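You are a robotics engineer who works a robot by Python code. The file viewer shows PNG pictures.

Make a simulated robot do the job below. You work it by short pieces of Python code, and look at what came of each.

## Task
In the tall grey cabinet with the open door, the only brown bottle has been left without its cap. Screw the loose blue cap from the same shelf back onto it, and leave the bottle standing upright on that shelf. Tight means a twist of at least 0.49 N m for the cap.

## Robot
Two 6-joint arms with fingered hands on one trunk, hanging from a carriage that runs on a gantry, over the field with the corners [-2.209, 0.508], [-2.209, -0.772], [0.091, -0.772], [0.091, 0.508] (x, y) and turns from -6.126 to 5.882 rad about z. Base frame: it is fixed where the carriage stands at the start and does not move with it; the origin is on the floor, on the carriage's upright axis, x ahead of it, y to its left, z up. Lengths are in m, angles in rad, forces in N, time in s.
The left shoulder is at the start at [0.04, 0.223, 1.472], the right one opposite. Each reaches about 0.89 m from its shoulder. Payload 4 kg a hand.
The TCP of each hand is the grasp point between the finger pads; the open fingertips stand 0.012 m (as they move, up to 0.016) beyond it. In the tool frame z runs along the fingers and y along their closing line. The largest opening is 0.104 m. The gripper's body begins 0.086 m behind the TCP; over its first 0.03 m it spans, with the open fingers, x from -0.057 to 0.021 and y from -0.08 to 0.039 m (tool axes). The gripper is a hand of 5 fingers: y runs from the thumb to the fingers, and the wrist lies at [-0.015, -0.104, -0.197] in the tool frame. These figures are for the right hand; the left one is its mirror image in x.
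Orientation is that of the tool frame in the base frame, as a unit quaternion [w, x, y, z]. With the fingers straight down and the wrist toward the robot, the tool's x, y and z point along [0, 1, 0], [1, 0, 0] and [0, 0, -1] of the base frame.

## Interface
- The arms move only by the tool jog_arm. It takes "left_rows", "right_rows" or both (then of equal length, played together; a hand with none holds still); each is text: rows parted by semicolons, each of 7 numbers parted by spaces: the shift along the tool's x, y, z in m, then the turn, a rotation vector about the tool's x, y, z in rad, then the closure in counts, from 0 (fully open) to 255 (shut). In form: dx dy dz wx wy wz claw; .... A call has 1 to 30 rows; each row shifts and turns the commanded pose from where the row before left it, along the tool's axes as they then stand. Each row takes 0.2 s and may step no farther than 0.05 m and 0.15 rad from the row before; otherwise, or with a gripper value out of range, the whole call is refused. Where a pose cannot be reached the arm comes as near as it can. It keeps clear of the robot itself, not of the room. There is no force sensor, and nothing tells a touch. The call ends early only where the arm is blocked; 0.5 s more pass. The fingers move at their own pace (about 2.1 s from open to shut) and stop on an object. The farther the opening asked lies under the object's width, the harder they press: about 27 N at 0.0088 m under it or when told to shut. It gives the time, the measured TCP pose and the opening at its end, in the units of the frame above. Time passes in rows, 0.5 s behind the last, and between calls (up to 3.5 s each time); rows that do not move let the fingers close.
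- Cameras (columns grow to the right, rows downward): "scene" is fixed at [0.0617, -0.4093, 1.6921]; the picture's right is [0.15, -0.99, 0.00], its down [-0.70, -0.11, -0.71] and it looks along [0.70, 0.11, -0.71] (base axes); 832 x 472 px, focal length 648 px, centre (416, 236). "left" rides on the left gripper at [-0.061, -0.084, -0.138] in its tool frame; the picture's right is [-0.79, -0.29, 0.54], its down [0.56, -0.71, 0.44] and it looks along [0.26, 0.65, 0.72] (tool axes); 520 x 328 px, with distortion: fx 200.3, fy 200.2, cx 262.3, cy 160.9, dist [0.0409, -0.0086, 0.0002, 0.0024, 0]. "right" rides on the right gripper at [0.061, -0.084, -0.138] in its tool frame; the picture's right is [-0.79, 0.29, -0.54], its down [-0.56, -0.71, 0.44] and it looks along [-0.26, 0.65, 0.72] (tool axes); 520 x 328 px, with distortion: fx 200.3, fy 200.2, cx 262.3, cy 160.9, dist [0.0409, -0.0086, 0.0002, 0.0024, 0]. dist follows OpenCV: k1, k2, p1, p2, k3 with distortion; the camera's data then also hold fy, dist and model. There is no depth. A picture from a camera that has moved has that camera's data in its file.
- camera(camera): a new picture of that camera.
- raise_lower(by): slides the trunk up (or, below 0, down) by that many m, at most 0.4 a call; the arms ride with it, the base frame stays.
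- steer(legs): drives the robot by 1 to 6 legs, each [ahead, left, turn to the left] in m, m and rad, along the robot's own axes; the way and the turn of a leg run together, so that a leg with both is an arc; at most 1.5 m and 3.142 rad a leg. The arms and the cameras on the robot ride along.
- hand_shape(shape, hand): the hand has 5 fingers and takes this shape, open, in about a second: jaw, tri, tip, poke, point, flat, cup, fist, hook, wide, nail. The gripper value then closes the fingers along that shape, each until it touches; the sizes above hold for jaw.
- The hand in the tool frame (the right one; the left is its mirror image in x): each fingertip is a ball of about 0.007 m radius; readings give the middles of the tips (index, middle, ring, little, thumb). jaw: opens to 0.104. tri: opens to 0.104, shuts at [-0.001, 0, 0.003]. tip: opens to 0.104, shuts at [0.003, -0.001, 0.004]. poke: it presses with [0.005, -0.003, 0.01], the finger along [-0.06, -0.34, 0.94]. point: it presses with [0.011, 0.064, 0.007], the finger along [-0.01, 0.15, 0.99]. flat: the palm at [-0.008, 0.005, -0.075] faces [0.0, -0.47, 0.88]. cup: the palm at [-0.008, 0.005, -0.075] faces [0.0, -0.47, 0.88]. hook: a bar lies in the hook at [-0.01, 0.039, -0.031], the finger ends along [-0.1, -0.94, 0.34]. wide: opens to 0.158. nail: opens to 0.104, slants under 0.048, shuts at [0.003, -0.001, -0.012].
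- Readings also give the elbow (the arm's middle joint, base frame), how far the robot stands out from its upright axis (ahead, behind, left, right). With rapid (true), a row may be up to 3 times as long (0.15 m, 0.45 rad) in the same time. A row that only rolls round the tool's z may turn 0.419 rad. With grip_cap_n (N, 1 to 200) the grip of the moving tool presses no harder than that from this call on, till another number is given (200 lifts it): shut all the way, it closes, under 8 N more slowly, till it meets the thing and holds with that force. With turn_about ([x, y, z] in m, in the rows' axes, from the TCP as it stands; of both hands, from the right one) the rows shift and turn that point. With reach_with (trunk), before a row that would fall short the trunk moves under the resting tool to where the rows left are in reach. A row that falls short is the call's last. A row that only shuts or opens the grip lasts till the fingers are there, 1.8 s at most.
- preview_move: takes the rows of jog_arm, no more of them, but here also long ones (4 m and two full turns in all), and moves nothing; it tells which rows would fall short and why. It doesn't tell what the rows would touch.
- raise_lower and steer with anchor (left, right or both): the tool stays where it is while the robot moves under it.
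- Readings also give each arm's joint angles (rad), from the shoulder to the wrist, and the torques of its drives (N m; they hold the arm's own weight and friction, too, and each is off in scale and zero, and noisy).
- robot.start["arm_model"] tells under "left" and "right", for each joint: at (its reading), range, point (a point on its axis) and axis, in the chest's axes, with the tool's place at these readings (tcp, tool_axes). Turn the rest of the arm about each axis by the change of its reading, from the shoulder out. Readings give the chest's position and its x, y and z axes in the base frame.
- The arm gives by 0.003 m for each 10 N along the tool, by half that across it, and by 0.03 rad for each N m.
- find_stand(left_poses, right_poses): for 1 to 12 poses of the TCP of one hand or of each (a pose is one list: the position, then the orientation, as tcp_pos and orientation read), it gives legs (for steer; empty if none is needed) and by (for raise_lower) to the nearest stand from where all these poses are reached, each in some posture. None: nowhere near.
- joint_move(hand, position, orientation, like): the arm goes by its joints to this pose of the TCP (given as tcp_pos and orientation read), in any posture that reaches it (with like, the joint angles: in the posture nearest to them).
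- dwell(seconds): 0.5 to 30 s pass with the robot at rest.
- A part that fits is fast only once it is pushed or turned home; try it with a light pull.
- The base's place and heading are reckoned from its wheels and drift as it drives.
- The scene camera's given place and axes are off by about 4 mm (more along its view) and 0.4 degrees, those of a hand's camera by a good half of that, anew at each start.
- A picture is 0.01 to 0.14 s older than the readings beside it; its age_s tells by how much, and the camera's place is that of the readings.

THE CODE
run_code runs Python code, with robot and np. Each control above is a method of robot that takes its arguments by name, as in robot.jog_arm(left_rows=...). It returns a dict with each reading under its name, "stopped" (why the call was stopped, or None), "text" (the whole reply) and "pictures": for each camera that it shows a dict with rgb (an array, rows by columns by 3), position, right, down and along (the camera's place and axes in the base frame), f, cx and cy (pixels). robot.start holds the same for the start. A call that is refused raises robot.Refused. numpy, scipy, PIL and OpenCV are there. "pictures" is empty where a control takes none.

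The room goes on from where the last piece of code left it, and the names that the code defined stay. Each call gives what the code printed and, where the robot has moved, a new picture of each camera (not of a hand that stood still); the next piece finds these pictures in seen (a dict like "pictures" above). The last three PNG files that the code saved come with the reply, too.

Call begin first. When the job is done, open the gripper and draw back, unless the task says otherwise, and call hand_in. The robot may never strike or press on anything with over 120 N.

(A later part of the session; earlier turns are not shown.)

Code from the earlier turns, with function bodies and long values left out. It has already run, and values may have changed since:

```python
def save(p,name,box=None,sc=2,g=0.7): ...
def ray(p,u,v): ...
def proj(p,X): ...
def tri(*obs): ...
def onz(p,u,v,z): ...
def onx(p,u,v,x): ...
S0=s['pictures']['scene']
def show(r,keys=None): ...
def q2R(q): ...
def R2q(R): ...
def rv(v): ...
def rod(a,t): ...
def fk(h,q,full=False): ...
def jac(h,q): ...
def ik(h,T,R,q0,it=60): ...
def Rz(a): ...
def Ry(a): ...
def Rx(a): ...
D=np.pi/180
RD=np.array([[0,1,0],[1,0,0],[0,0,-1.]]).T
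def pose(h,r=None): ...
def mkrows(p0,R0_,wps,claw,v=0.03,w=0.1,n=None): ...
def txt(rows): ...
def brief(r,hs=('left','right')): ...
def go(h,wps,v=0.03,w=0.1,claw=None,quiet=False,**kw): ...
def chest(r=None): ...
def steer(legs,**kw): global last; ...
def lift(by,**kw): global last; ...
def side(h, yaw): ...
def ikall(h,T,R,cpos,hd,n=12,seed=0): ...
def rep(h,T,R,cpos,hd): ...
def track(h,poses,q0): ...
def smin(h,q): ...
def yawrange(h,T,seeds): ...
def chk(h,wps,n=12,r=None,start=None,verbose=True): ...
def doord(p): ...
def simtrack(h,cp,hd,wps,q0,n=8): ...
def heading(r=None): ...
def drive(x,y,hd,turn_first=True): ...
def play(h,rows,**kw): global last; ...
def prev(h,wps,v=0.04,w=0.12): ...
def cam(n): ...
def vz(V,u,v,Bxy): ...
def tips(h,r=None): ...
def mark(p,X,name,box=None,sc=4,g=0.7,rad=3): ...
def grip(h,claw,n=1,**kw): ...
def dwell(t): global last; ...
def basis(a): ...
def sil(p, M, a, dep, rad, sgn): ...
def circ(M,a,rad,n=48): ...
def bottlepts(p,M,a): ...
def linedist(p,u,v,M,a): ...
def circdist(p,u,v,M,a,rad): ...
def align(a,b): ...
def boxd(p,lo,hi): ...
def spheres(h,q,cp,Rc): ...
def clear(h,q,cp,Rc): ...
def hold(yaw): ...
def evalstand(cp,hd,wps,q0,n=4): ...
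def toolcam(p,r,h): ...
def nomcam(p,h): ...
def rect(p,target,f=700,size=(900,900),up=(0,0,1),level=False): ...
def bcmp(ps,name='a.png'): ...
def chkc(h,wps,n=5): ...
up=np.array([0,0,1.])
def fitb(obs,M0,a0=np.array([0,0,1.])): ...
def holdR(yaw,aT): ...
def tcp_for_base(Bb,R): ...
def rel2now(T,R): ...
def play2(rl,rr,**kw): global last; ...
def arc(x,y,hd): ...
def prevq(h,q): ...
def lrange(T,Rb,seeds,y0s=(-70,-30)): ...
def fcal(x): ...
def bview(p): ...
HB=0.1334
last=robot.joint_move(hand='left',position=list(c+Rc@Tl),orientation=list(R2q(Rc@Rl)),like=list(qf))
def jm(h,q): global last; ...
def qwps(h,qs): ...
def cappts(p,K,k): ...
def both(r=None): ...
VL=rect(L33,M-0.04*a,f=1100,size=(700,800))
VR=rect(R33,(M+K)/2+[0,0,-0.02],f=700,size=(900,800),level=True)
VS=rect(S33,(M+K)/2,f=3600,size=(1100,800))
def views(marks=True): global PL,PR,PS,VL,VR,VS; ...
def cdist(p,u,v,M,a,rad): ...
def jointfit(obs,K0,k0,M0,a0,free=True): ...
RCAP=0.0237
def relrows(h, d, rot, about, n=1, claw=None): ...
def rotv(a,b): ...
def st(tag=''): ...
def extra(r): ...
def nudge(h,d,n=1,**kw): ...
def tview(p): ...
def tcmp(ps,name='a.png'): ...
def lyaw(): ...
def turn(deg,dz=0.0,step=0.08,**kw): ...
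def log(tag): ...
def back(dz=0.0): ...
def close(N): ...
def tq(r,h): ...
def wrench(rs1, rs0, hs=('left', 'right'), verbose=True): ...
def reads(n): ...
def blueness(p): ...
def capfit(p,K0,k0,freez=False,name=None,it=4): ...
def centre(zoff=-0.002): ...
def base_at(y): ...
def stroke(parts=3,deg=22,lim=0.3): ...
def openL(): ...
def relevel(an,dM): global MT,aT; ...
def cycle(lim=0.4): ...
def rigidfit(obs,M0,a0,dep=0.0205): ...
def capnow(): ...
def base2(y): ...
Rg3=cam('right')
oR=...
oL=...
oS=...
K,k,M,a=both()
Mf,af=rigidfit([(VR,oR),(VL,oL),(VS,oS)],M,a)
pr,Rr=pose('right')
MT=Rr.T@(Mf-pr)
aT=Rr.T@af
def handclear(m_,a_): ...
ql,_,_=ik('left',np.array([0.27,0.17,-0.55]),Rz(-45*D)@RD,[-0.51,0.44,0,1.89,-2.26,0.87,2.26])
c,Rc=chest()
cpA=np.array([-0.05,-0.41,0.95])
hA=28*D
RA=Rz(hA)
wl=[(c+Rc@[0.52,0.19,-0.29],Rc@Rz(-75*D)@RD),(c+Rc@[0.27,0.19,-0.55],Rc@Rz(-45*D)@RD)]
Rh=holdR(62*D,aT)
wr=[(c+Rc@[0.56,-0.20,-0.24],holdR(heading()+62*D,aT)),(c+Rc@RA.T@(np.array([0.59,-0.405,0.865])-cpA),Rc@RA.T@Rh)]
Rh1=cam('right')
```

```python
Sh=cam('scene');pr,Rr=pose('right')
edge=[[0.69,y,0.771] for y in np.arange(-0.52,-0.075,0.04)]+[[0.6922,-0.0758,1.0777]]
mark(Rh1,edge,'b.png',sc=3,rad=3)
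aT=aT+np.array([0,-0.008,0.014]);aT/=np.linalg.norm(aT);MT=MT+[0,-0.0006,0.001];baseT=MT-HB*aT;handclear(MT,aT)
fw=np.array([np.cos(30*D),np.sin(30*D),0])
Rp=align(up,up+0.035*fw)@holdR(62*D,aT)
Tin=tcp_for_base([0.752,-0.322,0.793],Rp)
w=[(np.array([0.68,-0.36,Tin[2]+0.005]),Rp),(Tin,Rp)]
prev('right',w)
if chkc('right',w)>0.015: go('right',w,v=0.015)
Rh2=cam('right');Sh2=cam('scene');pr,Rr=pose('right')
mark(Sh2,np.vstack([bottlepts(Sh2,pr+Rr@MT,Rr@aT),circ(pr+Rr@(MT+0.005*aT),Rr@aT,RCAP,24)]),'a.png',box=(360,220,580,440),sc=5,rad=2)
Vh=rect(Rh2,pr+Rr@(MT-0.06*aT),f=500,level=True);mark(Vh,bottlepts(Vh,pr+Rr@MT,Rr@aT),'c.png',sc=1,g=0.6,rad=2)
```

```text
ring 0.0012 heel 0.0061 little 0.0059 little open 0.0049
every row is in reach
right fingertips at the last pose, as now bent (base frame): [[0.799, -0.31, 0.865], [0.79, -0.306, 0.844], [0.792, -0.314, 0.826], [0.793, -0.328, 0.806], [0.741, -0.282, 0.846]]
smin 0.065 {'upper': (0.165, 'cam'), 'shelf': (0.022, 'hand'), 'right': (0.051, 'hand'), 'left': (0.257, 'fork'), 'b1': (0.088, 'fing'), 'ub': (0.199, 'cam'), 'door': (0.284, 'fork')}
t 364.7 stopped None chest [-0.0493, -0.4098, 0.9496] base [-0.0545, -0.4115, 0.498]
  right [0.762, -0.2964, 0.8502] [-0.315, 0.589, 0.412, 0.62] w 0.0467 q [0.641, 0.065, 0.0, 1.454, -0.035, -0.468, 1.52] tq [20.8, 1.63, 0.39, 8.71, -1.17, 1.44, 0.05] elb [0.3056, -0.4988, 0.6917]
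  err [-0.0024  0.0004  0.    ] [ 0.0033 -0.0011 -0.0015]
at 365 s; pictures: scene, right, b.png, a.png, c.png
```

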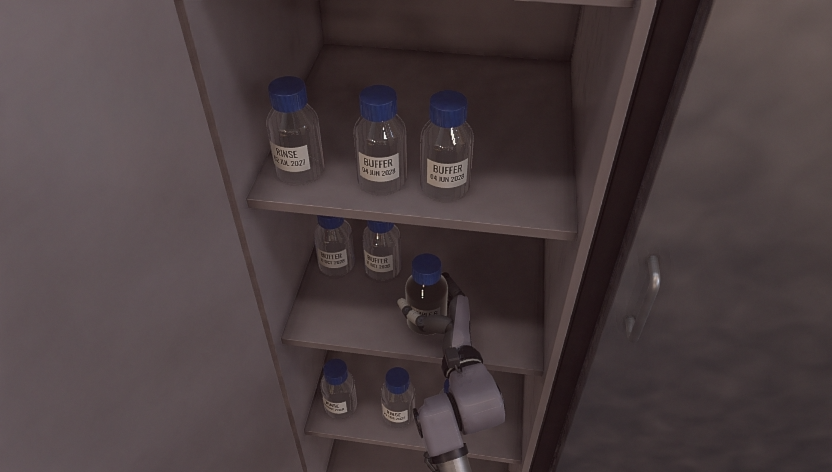

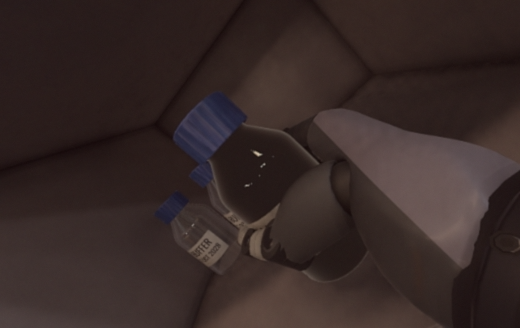

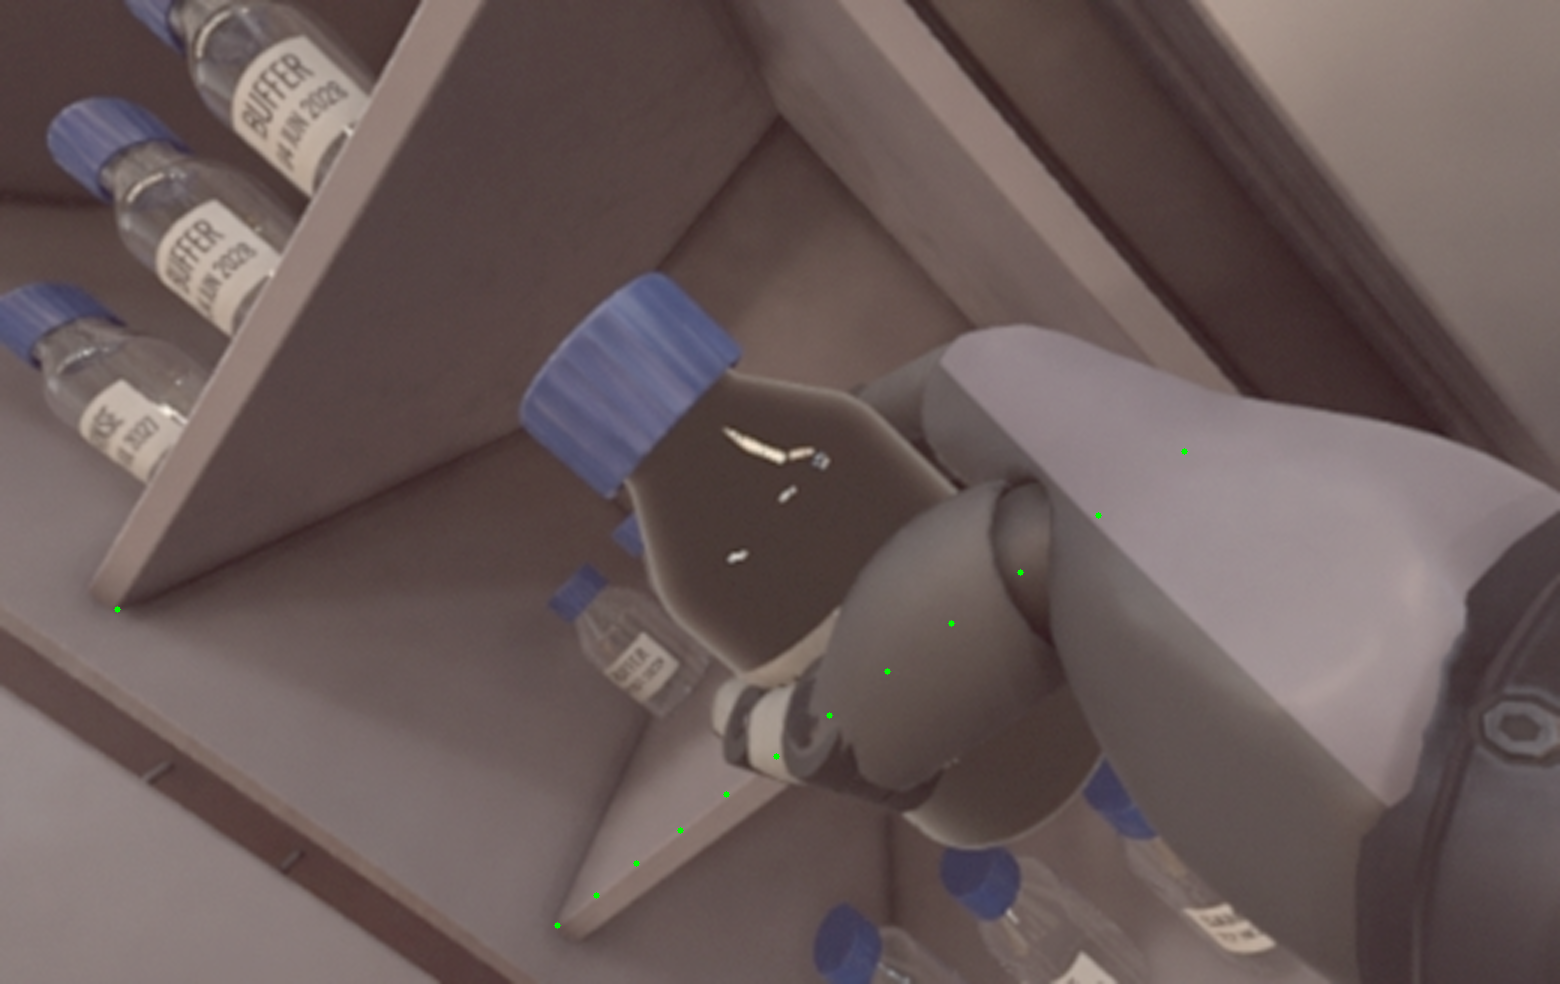

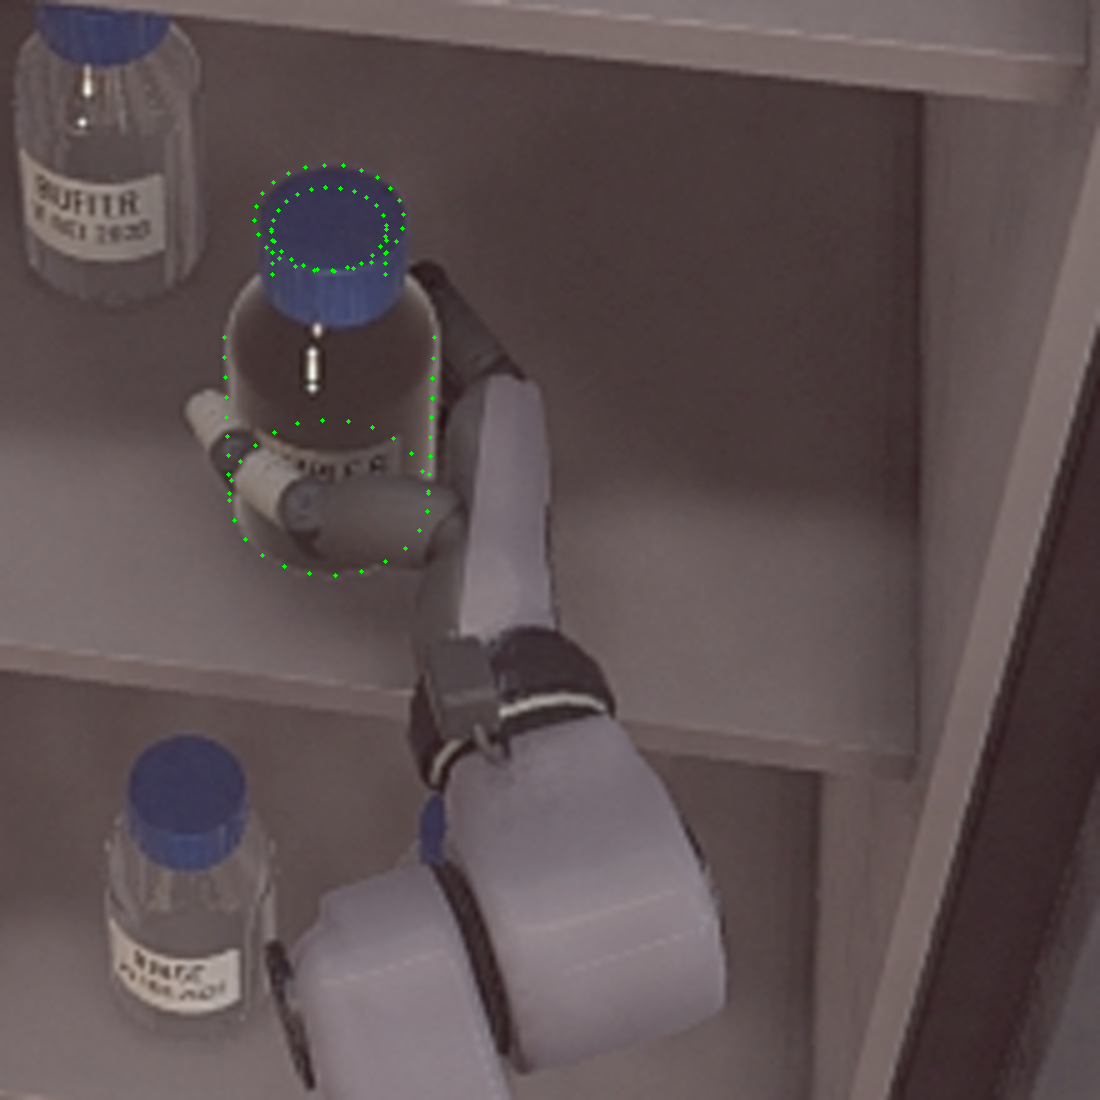

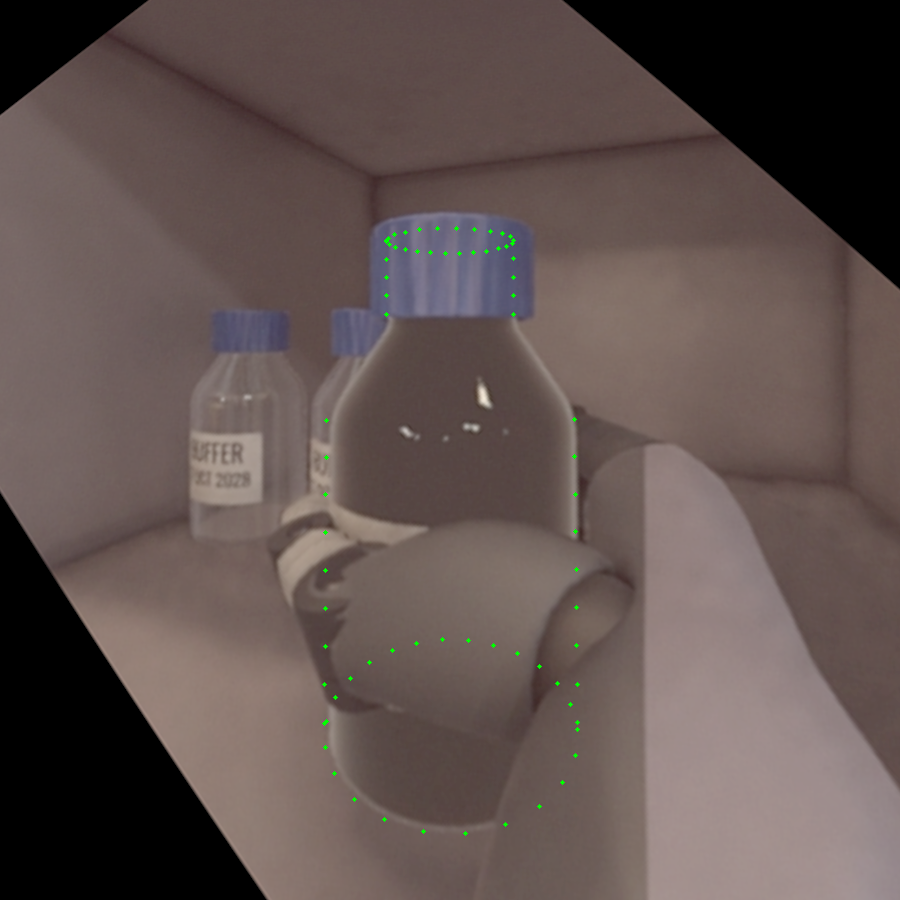

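```python
fw=np.array([np.cos(36*D),np.sin(36*D),0])
Rp=align(up,up+0.03*fw)@holdR(70*D,aT)
w=[(tcp_for_base([0.753,-0.321,0.783],Rp),Rp)]
prev('right',w)
if chkc('right',w)>0.005:
    go('right',w,v=0.005,w=0.04)
    t5=np.mean([x['right_joint torques'] for x in [last,dwell(0.5)]],0);print(t5.round(2))
    for i in range(8):
        nudge('right',[0,0,-0.003 if i<2 else -0.0015]);p,R=pose('right');print((p+R@baseT).round(4),last['right_joint torques'],last['right_gripper_width'])
        if last['right_joint torques'][5]<t5[5]-0.4: break
Ri=cam('right');pr,Rr=pose('right')
Vh=rect(Ri,pr+Rr@(MT-0.06*aT),f=500,level=True);mark(Vh,bottlepts(Vh,pr+Rr@MT,Rr@aT),'c.png',sc=1,g=0.6,rad=2)
save(cam('scene'),'a.png',box=(360,220,580,440),sc=5)
```

```text
every row is in reach
right fingertips at the last pose, as now bent (base frame): [[0.799, -0.305, 0.854], [0.79, -0.301, 0.834], [0.794, -0.308, 0.816], [0.796, -0.323, 0.796], [0.738, -0.284, 0.836]]
smin 0.068 {'upper': (0.168, 'cam'), 'shelf': (0.012, 'hand'), 'right': (0.045, 'wr'), 'left': (0.25, 'fing'), 'b1': (0.08, 'fing'), 'ub': (0.201, 'cam'), 'door': (0.288, 'fork')}
t 366.0 stopped None chest [-0.0495, -0.4101, 0.9496] base [-0.0545, -0.4115, 0.498]
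  right [0.7618, -0.2961, 0.841] [-0.357, 0.56, 0.452, 0.595] w 0.0468 q [0.642, 0.138, 0.0, 1.47, 0.346, -0.496, 1.251] tq [21.36, 2.74, 0.44, 8.45, -0.88, 1.49, 0.01] elb [0.3147, -0.5212, 0.6979]
  err [ 0.0002 -0.0015  0.0007] [-0.0031  0.0054 -0.0021]
[ 2.143e+01  2.690e+00  3.100e-01  8.580e+00 -8.600e-01  1.500e+00
  2.000e-02]
[ 0.7535 -0.3211  0.7797] [21.26, 2.75, 0.19, 8.92, -0.9, 1.61, 0.04] 0.0474
[ 0.7518 -0.3212  0.7787] [21.26, 2.7, 0.44, 8.95, -0.86, 1.51, 0.01] 0.0474
[ 0.7547 -0.3216  0.7751] [20.48, 2.73, 0.33, 8.63, -0.9, 1.45, 0.01] 0.0471
[ 0.7546 -0.3219  0.7748] [18.52, 2.96, 0.51, 7.08, -0.81, 0.78, -0.1] 0.0474
at 369 s; pictures: scene, right, c.png, a.png
```

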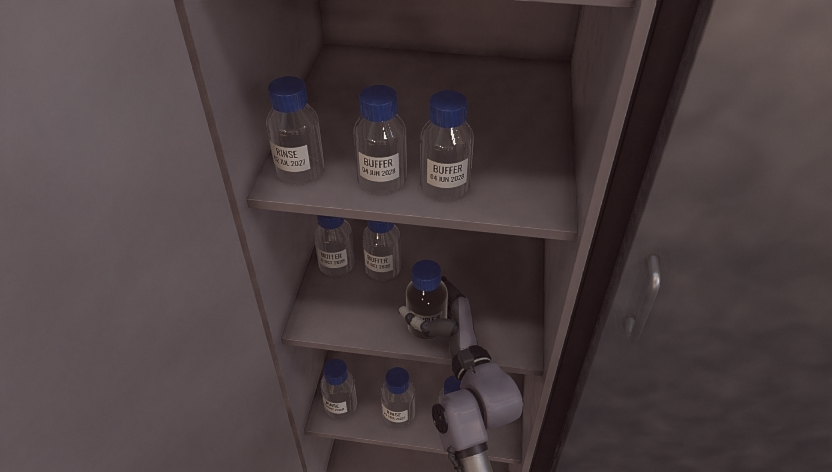

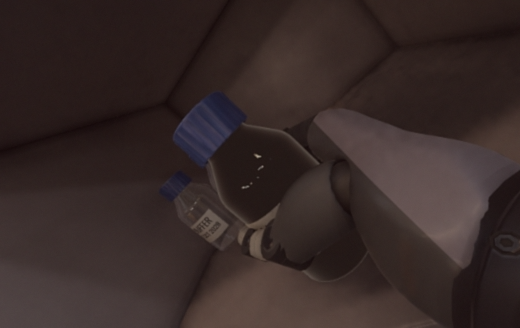

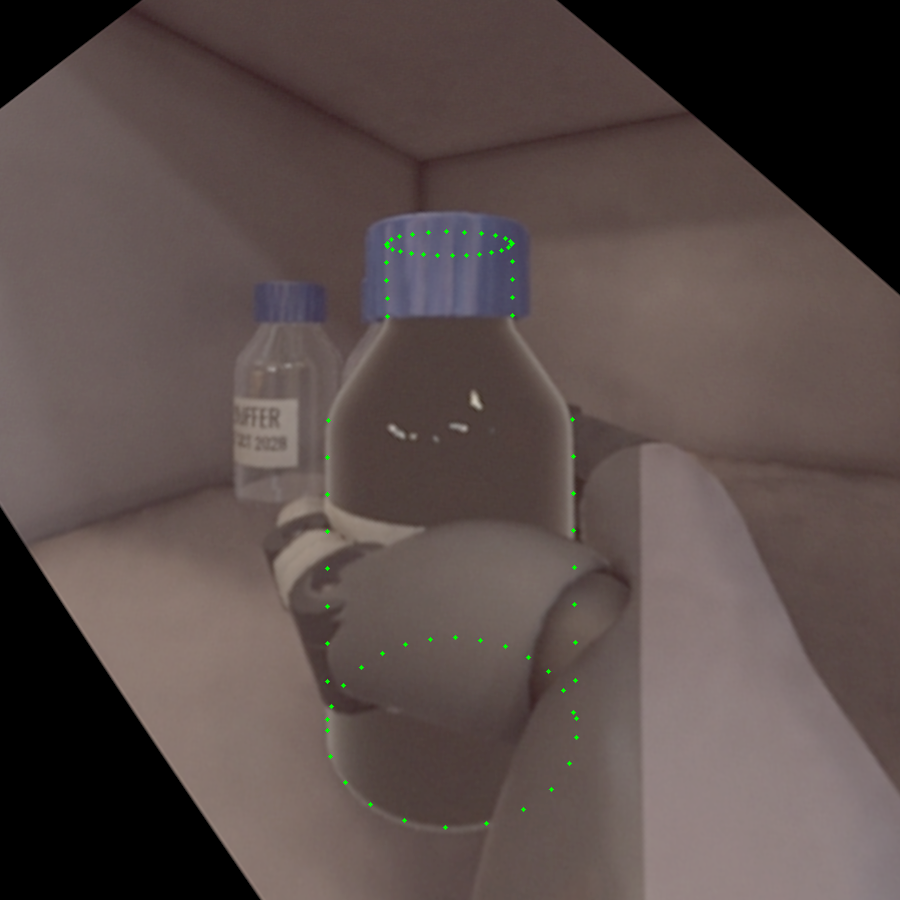

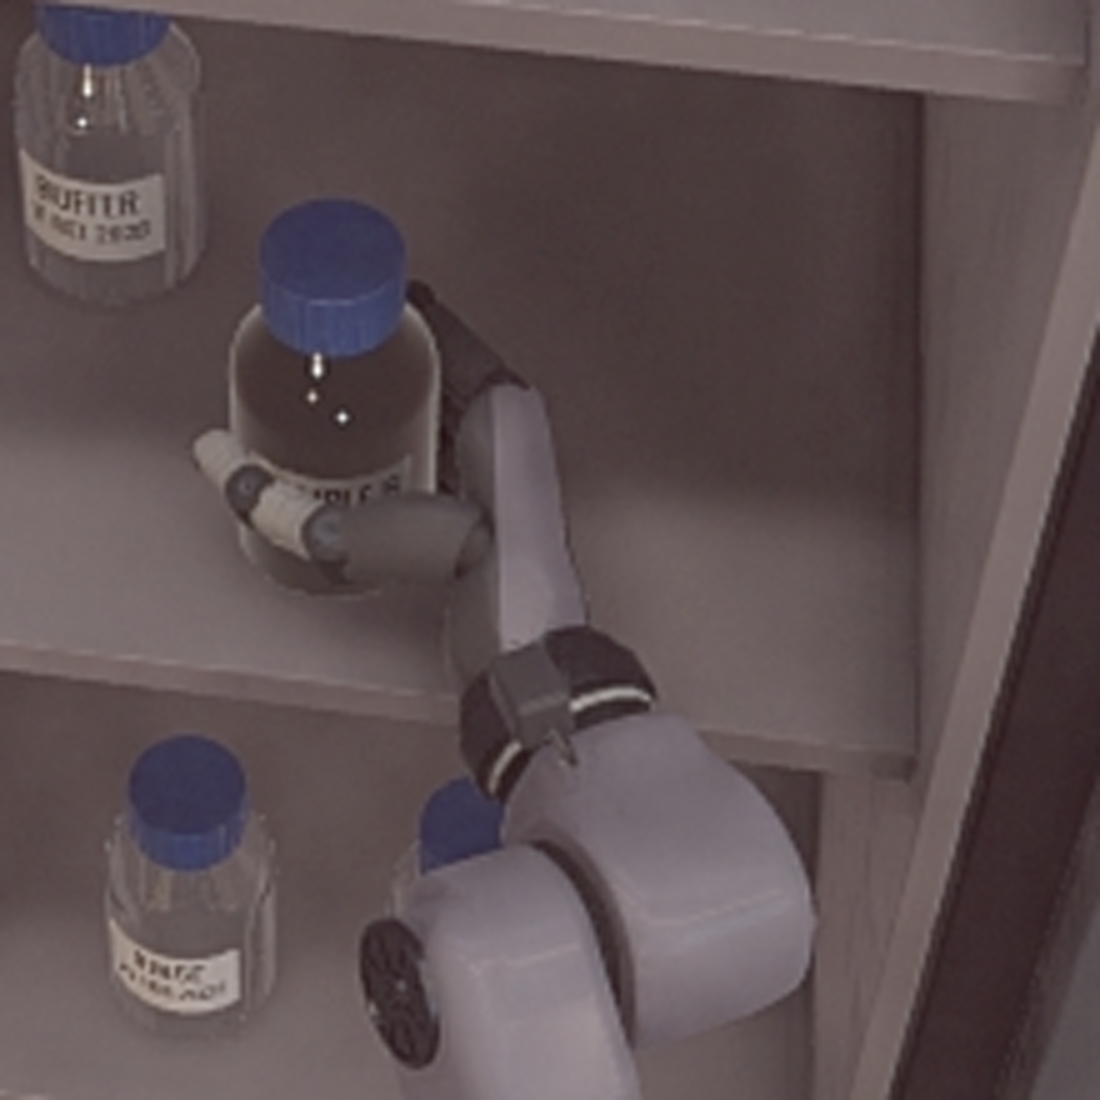

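```python
grip('right',255,grip_cap_n=3)
grip('right',70)
grip('right',0,grip_cap_n=200)
Rj=cam('right');pr,Rr=pose('right')
Vh=rect(Rj,pr+Rr@(MT-0.06*aT),f=500,level=True);save(Vh,'c.png',sc=1,g=0.6)
save(cam('scene'),'a.png',box=(360,220,580,440),sc=5)
```

```text
t 370.0 stopped None chest [-0.049, -0.4101, 0.9496] base [-0.0545, -0.4115, 0.498]
  right [0.7634, -0.2963, 0.8311] [-0.356, 0.559, 0.454, 0.596] w 0.0515 q [0.632, 0.14, 0.0, 1.459, 0.356, -0.476, 1.237] tq [18.11, 3.14, 0.19, 6.98, -0.59, 0.74, -0.04] elb [0.3115, -0.5179, 0.6953]
  tips [[0.0096, 0.0421, 0.0039], [-0.0098, 0.0291, 0.0029], [-0.0288, 0.0312, -0.0007], [-0.0492, 0.0337, -0.0128], [0.0016, -0.0289, 0.0026]]
t 371.4 stopped None chest [-0.0491, -0.41, 0.9496] base [-0.0545, -0.4115, 0.498]
  right [0.7633, -0.296, 0.8307] [-0.357, 0.56, 0.453, 0.595] w 0.0782 q [0.632, 0.14, 0.0, 1.459, 0.356, -0.48, 1.239] tq [19.48, 3.25, 0.47, 7.65, -0.75, 1.04, -0.06] elb [0.3115, -0.5232, 0.6922]
  tips [[0.011, 0.0554, 0.0046], [-0.0097, 0.0453, 0.0042], [-0.0297, 0.0442, -0.0005], [-0.0536, 0.0453, -0.0131], [0.0004, -0.0465, 0.0029]]
t 372.6 stopped None chest [-0.0492, -0.4099, 0.9496] base [-0.0545, -0.4115, 0.498]
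  right [0.7631, -0.2959, 0.8307] [-0.357, 0.56, 0.453, 0.595] w 0.1013 q [0.632, 0.14, 0.0, 1.459, 0.354, -0.48, 1.241] tq [19.11, 2.53, 0.36, 7.56, -0.76, 1.02, -0.04] elb [0.3115, -0.5232, 0.6922]
  tips [[0.0107, 0.058, 0.0034], [-0.0099, 0.059, 0.0045], [-0.031, 0.0593, 0.0014], [-0.0551, 0.0543, -0.0173], [-0.0002, -0.0594, 0.0023]]
at 373 s; pictures: scene, right, c.png, a.png
```

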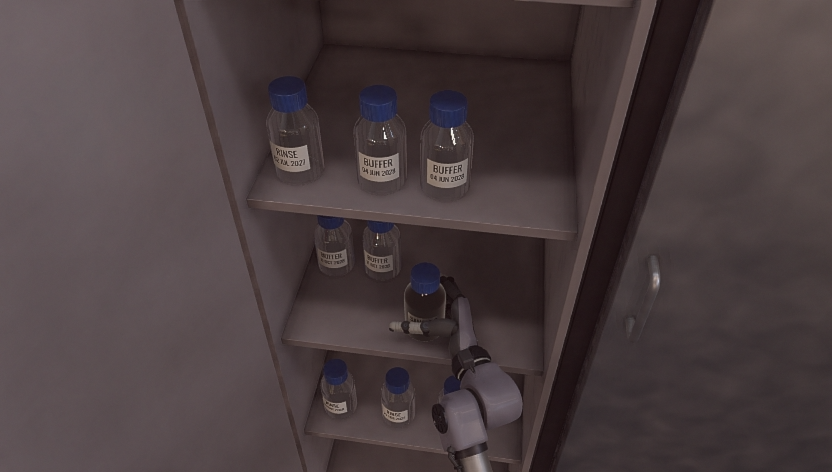

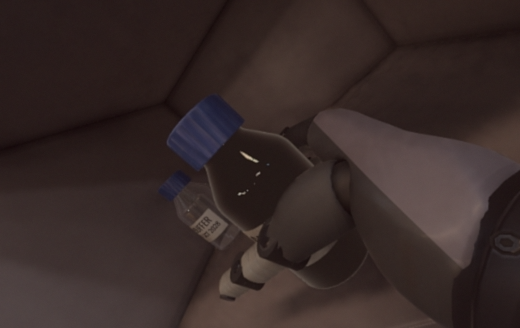

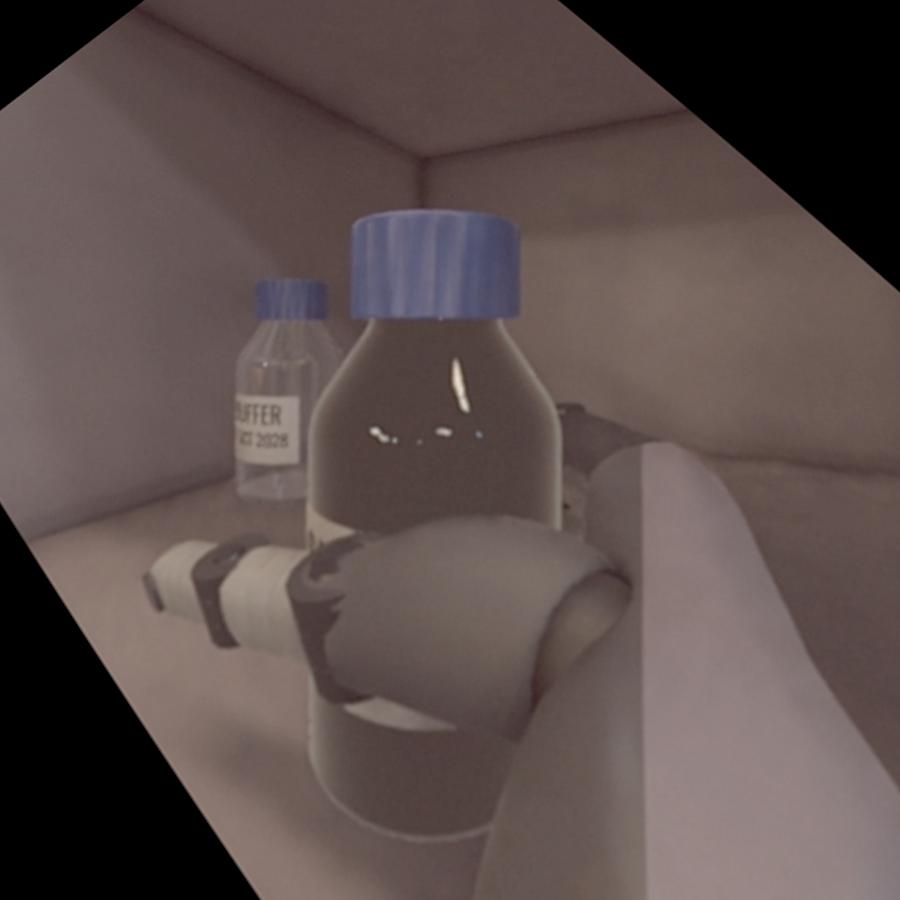

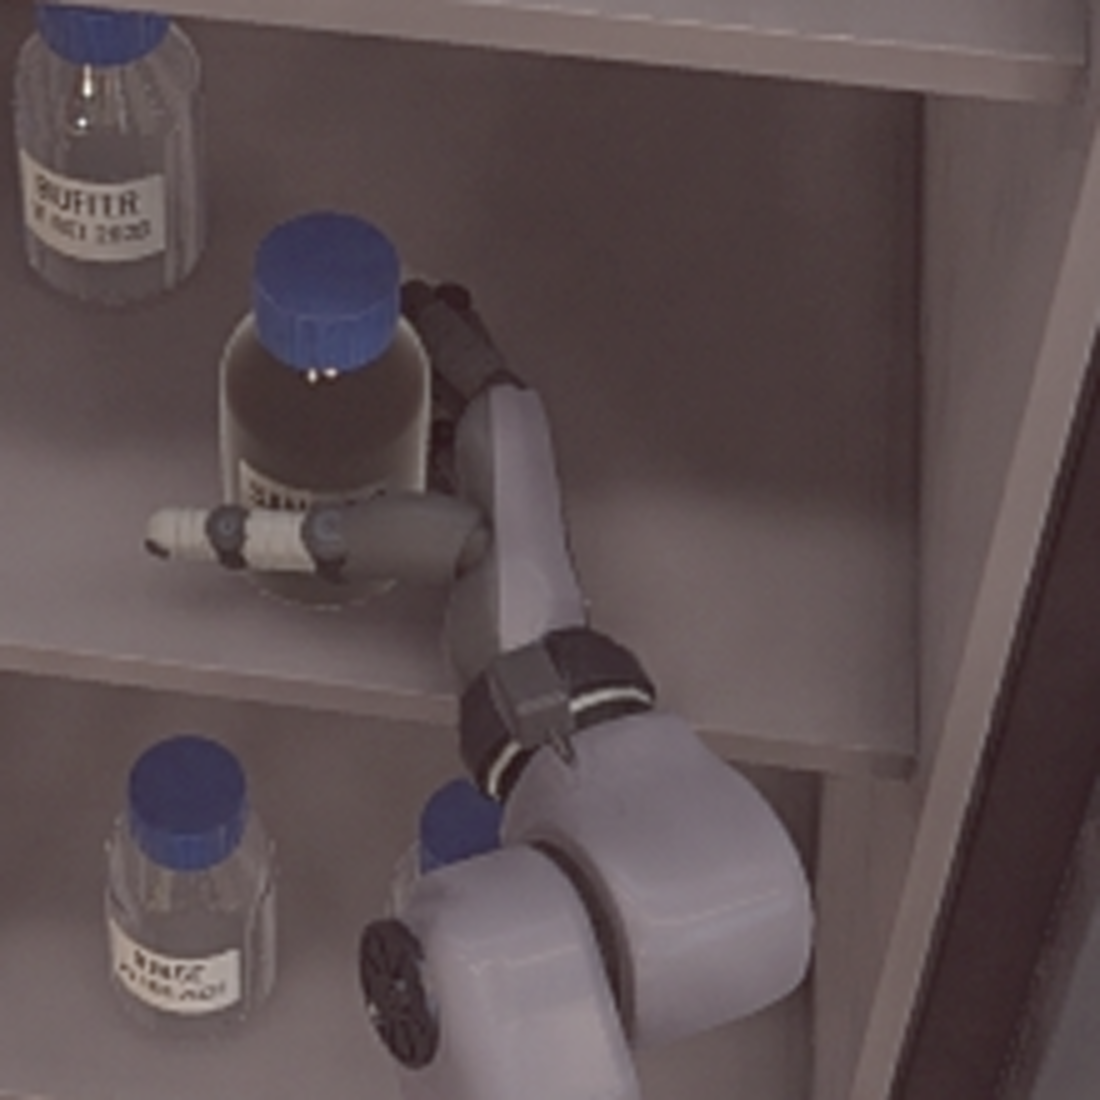

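```python
Bn=np.array([0.747,-0.319,0]);p,R=pose('right')
def around(yaw,back,z):
    Rr_=Rz((yaw-70)*D)@R;zh=Rr_[:,2]*[1,1,0];zh/=np.linalg.norm(zh)
    return Bn+zh*(0.027-back)+[0,0,z],Rr_
w=[around(69,0.012,0.835),around(63,0.04,0.845),around(55,0.095,0.85),(np.array([0.60,-0.42,0.86]),Rz(-15*D)@R)]
print(p,[x[0].round(3) for x in w]);prev('right',w)
if chkc('right',w)>0.0:
    go('right',w[:3],v=0.01,w=0.04)
    go('right',w[3:],v=0.02)
Sf=cam('scene');Rf=cam('right')
save(np.hstack([S0['rgb'][240:350,385:465],Sf['rgb'][240:350,385:465]]),'a.png',sc=9)
save(rect(Rf,[0.747,-0.319,0.845],f=1200,level=True),'c.png',sc=1,g=0.6)
```

```text
[ 0.7631 -0.2959  0.8307] [array([ 0.752, -0.305,  0.835]), array([ 0.741, -0.331,  0.845]), array([ 0.708, -0.375,  0.85 ]), array([ 0.6 , -0.42,  0.86])]
every row is in reach
right fingertips at the last pose, as now bent (base frame): [[0.648, -0.448, 0.879], [0.651, -0.45, 0.858], [0.651, -0.455, 0.838], [0.64, -0.471, 0.814], [0.553, -0.385, 0.851]]
smin 0.067 {'upper': (0.179, 'cam'), 'shelf': (0.004, 'hand'), 'right': (0.035, 'fing'), 'left': (0.254, 'fing'), 'b1': (0.083, 'fing'), 'ub': (0.211, 'cam'), 'door': (0.308, 'hand')}
t 375.1 stopped None chest [-0.0494, -0.41, 0.9496] base [-0.0545, -0.4115, 0.498]
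  right [0.708, -0.3746, 0.8493] [-0.274, 0.613, 0.377, 0.638] w 0.1013 q [0.417, 0.147, 0.0, 1.784, -0.216, -0.602, 1.74] tq [15.5, 3.74, 0.39, 6.66, -0.91, 1.06, -0.05] elb [0.2611, -0.5541, 0.6521]
  err [ 0.0001  0.0001 -0.0007] [-0.0022 -0.0058 -0.0015]
t 376.9 stopped None chest [-0.0489, -0.4097, 0.9496] base [-0.0545, -0.4115, 0.498]
  right [0.5998, -0.4192, 0.8612] [-0.279, 0.615, 0.378, 0.634] w 0.1013 q [0.147, 0.201, 0.0, 2.229, -0.204, -0.798, 1.773] tq [10.83, 4.46, 0.28, 5.88, -0.87, 1.1, -0.05] elb [0.1937, -0.6087, 0.62]
  err [-0.0002  0.0008  0.0012] [-0.0014  0.0049  0.0068]
at 377 s; pictures: scene, right, a.png, c.png
```

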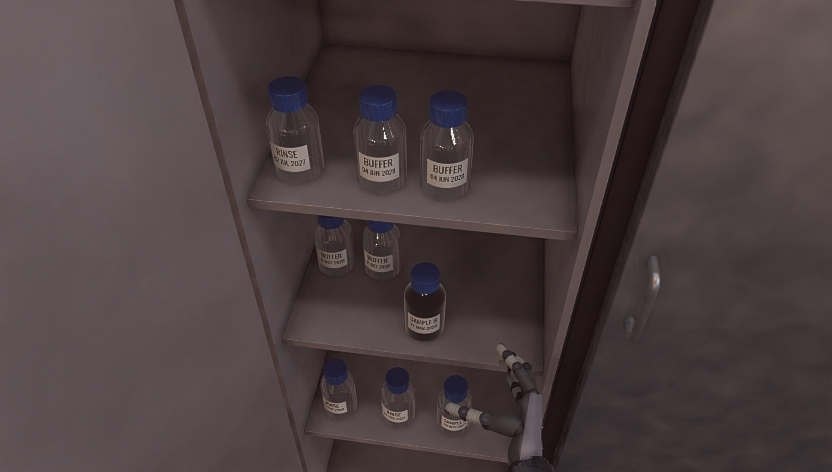

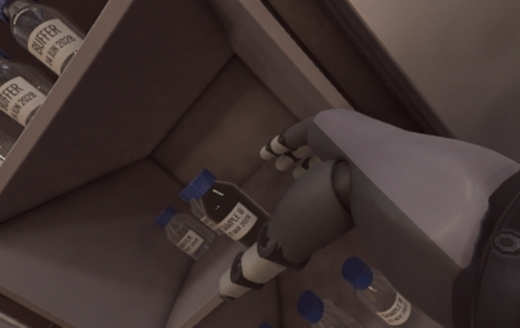

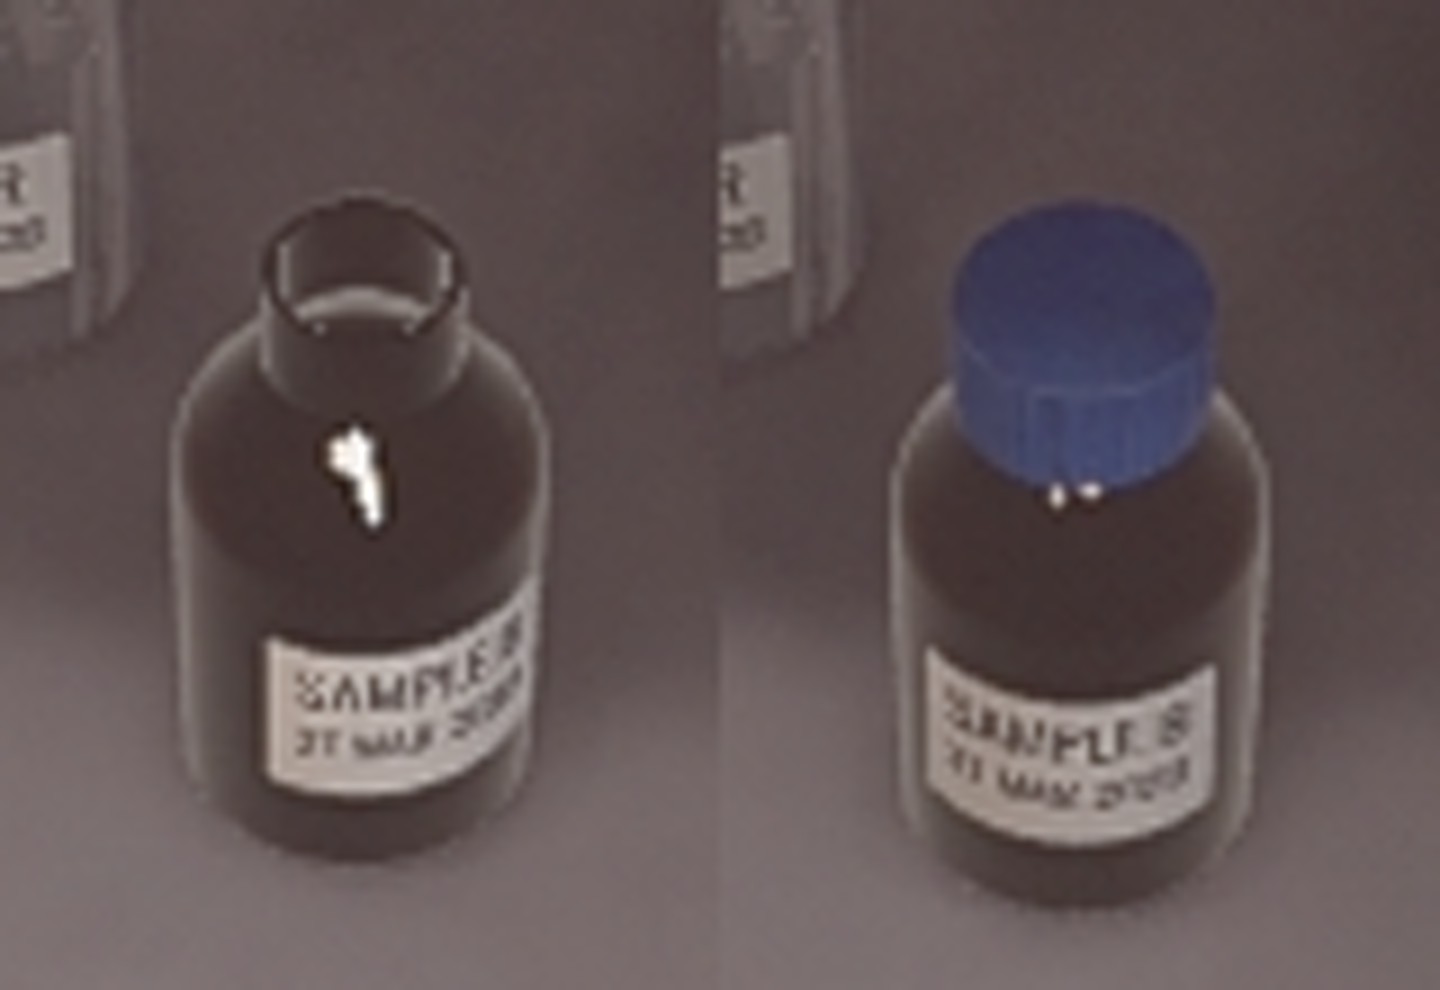

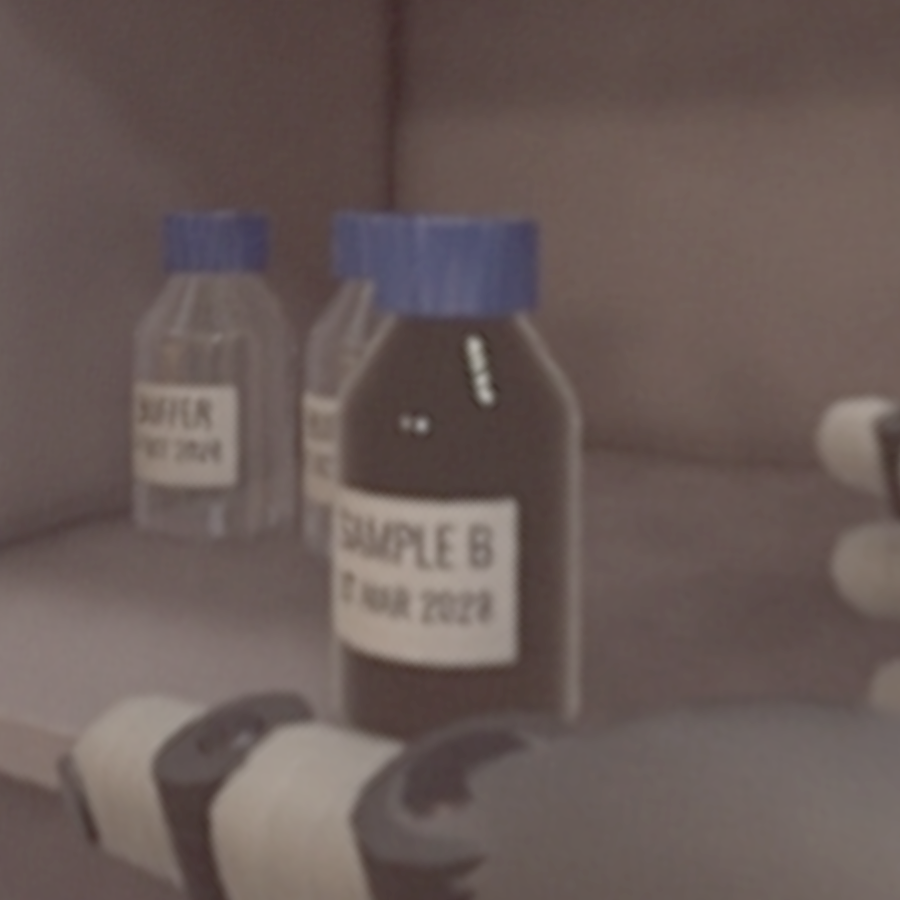

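```python
r = grip('left',0)
try:
    brief(last)
except Exception as e:
    print('brief', e)
print(pose('left')[0], pose('right')[0], heading())
p = cam('scene')
from PIL import Image
Image.fromarray(p['rgb']).save('now_scene.png')
```

```text
t 382.1 stopped None chest [-0.0492, -0.4099, 0.9496] base [-0.0545, -0.4115, 0.498]
  left [0.0974, -0.113, 0.4008] [0.001, 0.804, 0.595, 0.0] w 0.0968 q [-0.506, 0.405, 0.0, 1.892, -2.283, 0.888, 2.255] tq [1.24, 4.88, -0.7, 9.02, 1.01, -0.44, 0.06] elb [-0.2971, -0.1345, 0.6599]
  tips [[-0.0111, 0.0571, 0.0029], [0.0095, 0.0592, 0.0041], [0.0254, -0.0071, -0.0554], [0.0412, -0.0092, -0.0627], [0.0005, -0.059, 0.0008]]
t 382.1 stopped None chest [-0.0492, -0.4099, 0.9496] base [-0.0545, -0.4115, 0.498]
  left [0.0974, -0.113, 0.4008] [0.001, 0.804, 0.595, 0.0] w 0.0968 q [-0.506, 0.405, 0.0, 1.892, -2.283, 0.888, 2.255] tq [1.24, 4.88, -0.7, 9.02, 1.01, -0.44, 0.06] elb [-0.2971, -0.1345, 0.6599]
  right [0.5996, -0.4194, 0.8611] [-0.278, 0.614, 0.379, 0.634] w 0.1013 q [0.147, 0.201, 0.0, 2.227, -0.204, -0.796, 1.773] tq [10.44, 4.03, 0.41, 6.02, -0.98, 0.99, -0.04] elb [0.1937, -0.6087, 0.62]
[ 0.0974 -0.113   0.4008] [ 0.5996 -0.4194  0.8611] 0.49392782355616
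at 383 s; pictures: scene, left, now_scene.png
```

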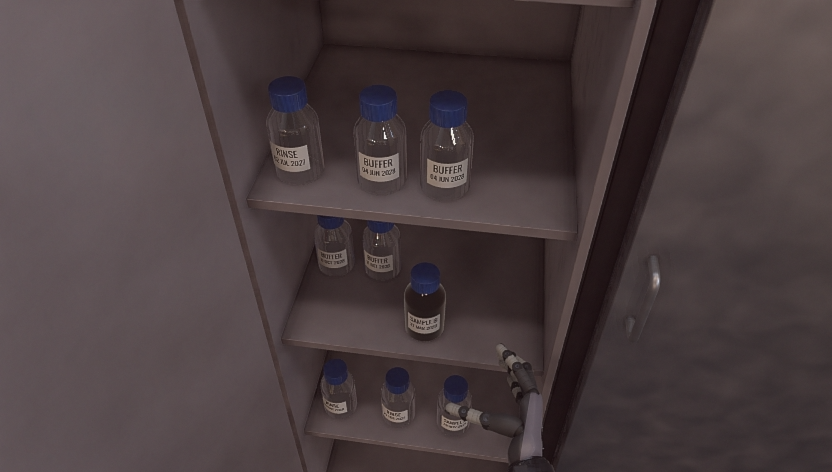

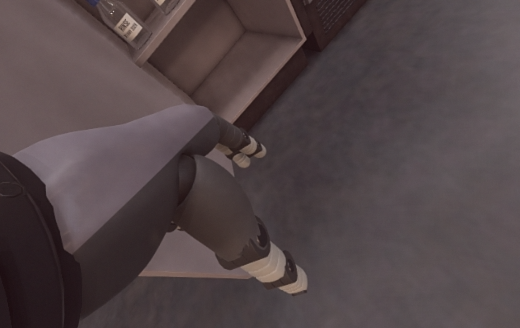

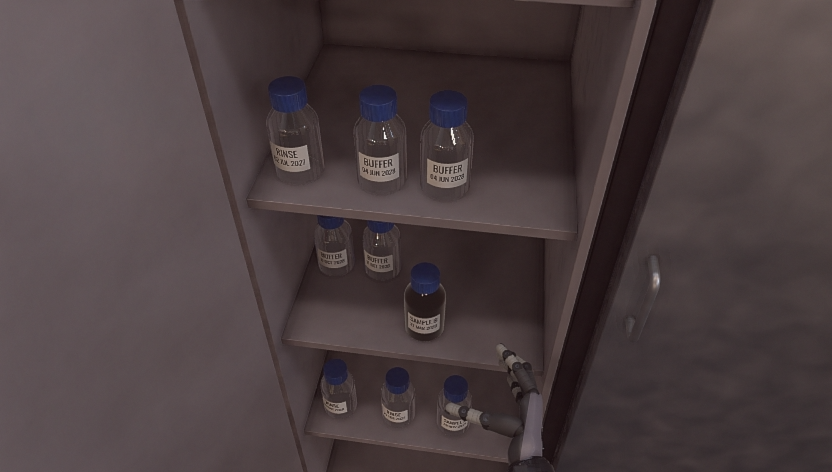

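```python
drive(-0.26,-0.47,heading())
print(last['stopped'])
print(pose('left')[0], pose('right')[0], heading())
dwell(2)
p = cam('scene')
a = S0['rgb']; b = p['rgb']
box=(230,40,620,472)
A=Image.fromarray(a).crop(box).resize((780,864),Image.LANCZOS)
B=Image.fromarray(b).crop(box).resize((780,864),Image.LANCZOS)
C=Image.new('RGB',(1560,864)); C.paste(A,(0,0)); C.paste(B,(780,0)); C.save('cmp.png')
d=np.abs(a.astype(int)-b.astype(int)).sum(2)
Image.fromarray(np.clip(d*3,0,255).astype(np.uint8)).save('diff.png')
```

```text
t 386.7 stopped None chest [-0.2636, -0.47, 0.9512] base [-0.2659, -0.4669, 0.494]
  left [-0.1173, -0.1738, 0.3992] [0.002, 0.804, 0.594, 0.0] w 0.0968 q [-0.506, 0.405, 0.0, 1.892, -2.283, 0.888, 2.255] tq [1.03, 4.88, -0.91, 9.18, 1.06, -0.54, -0.02] elb [-0.5075, -0.1942, 0.6606]
  right [0.3857, -0.4812, 0.8599] [-0.278, 0.616, 0.378, 0.633] w 0.1013 q [0.147, 0.201, 0.0, 2.227, -0.204, -0.796, 1.773] tq [10.48, 4.18, 0.3, 6.32, -1.07, 1.03, -0.04] elb [-0.0199, -0.6704, 0.6196]
None
[-0.1173 -0.1738  0.3992] [ 0.3857 -0.4812  0.8599] 0.4925867783605936
at 389 s; pictures: scene, right, left, cmp.png, diff.png
```

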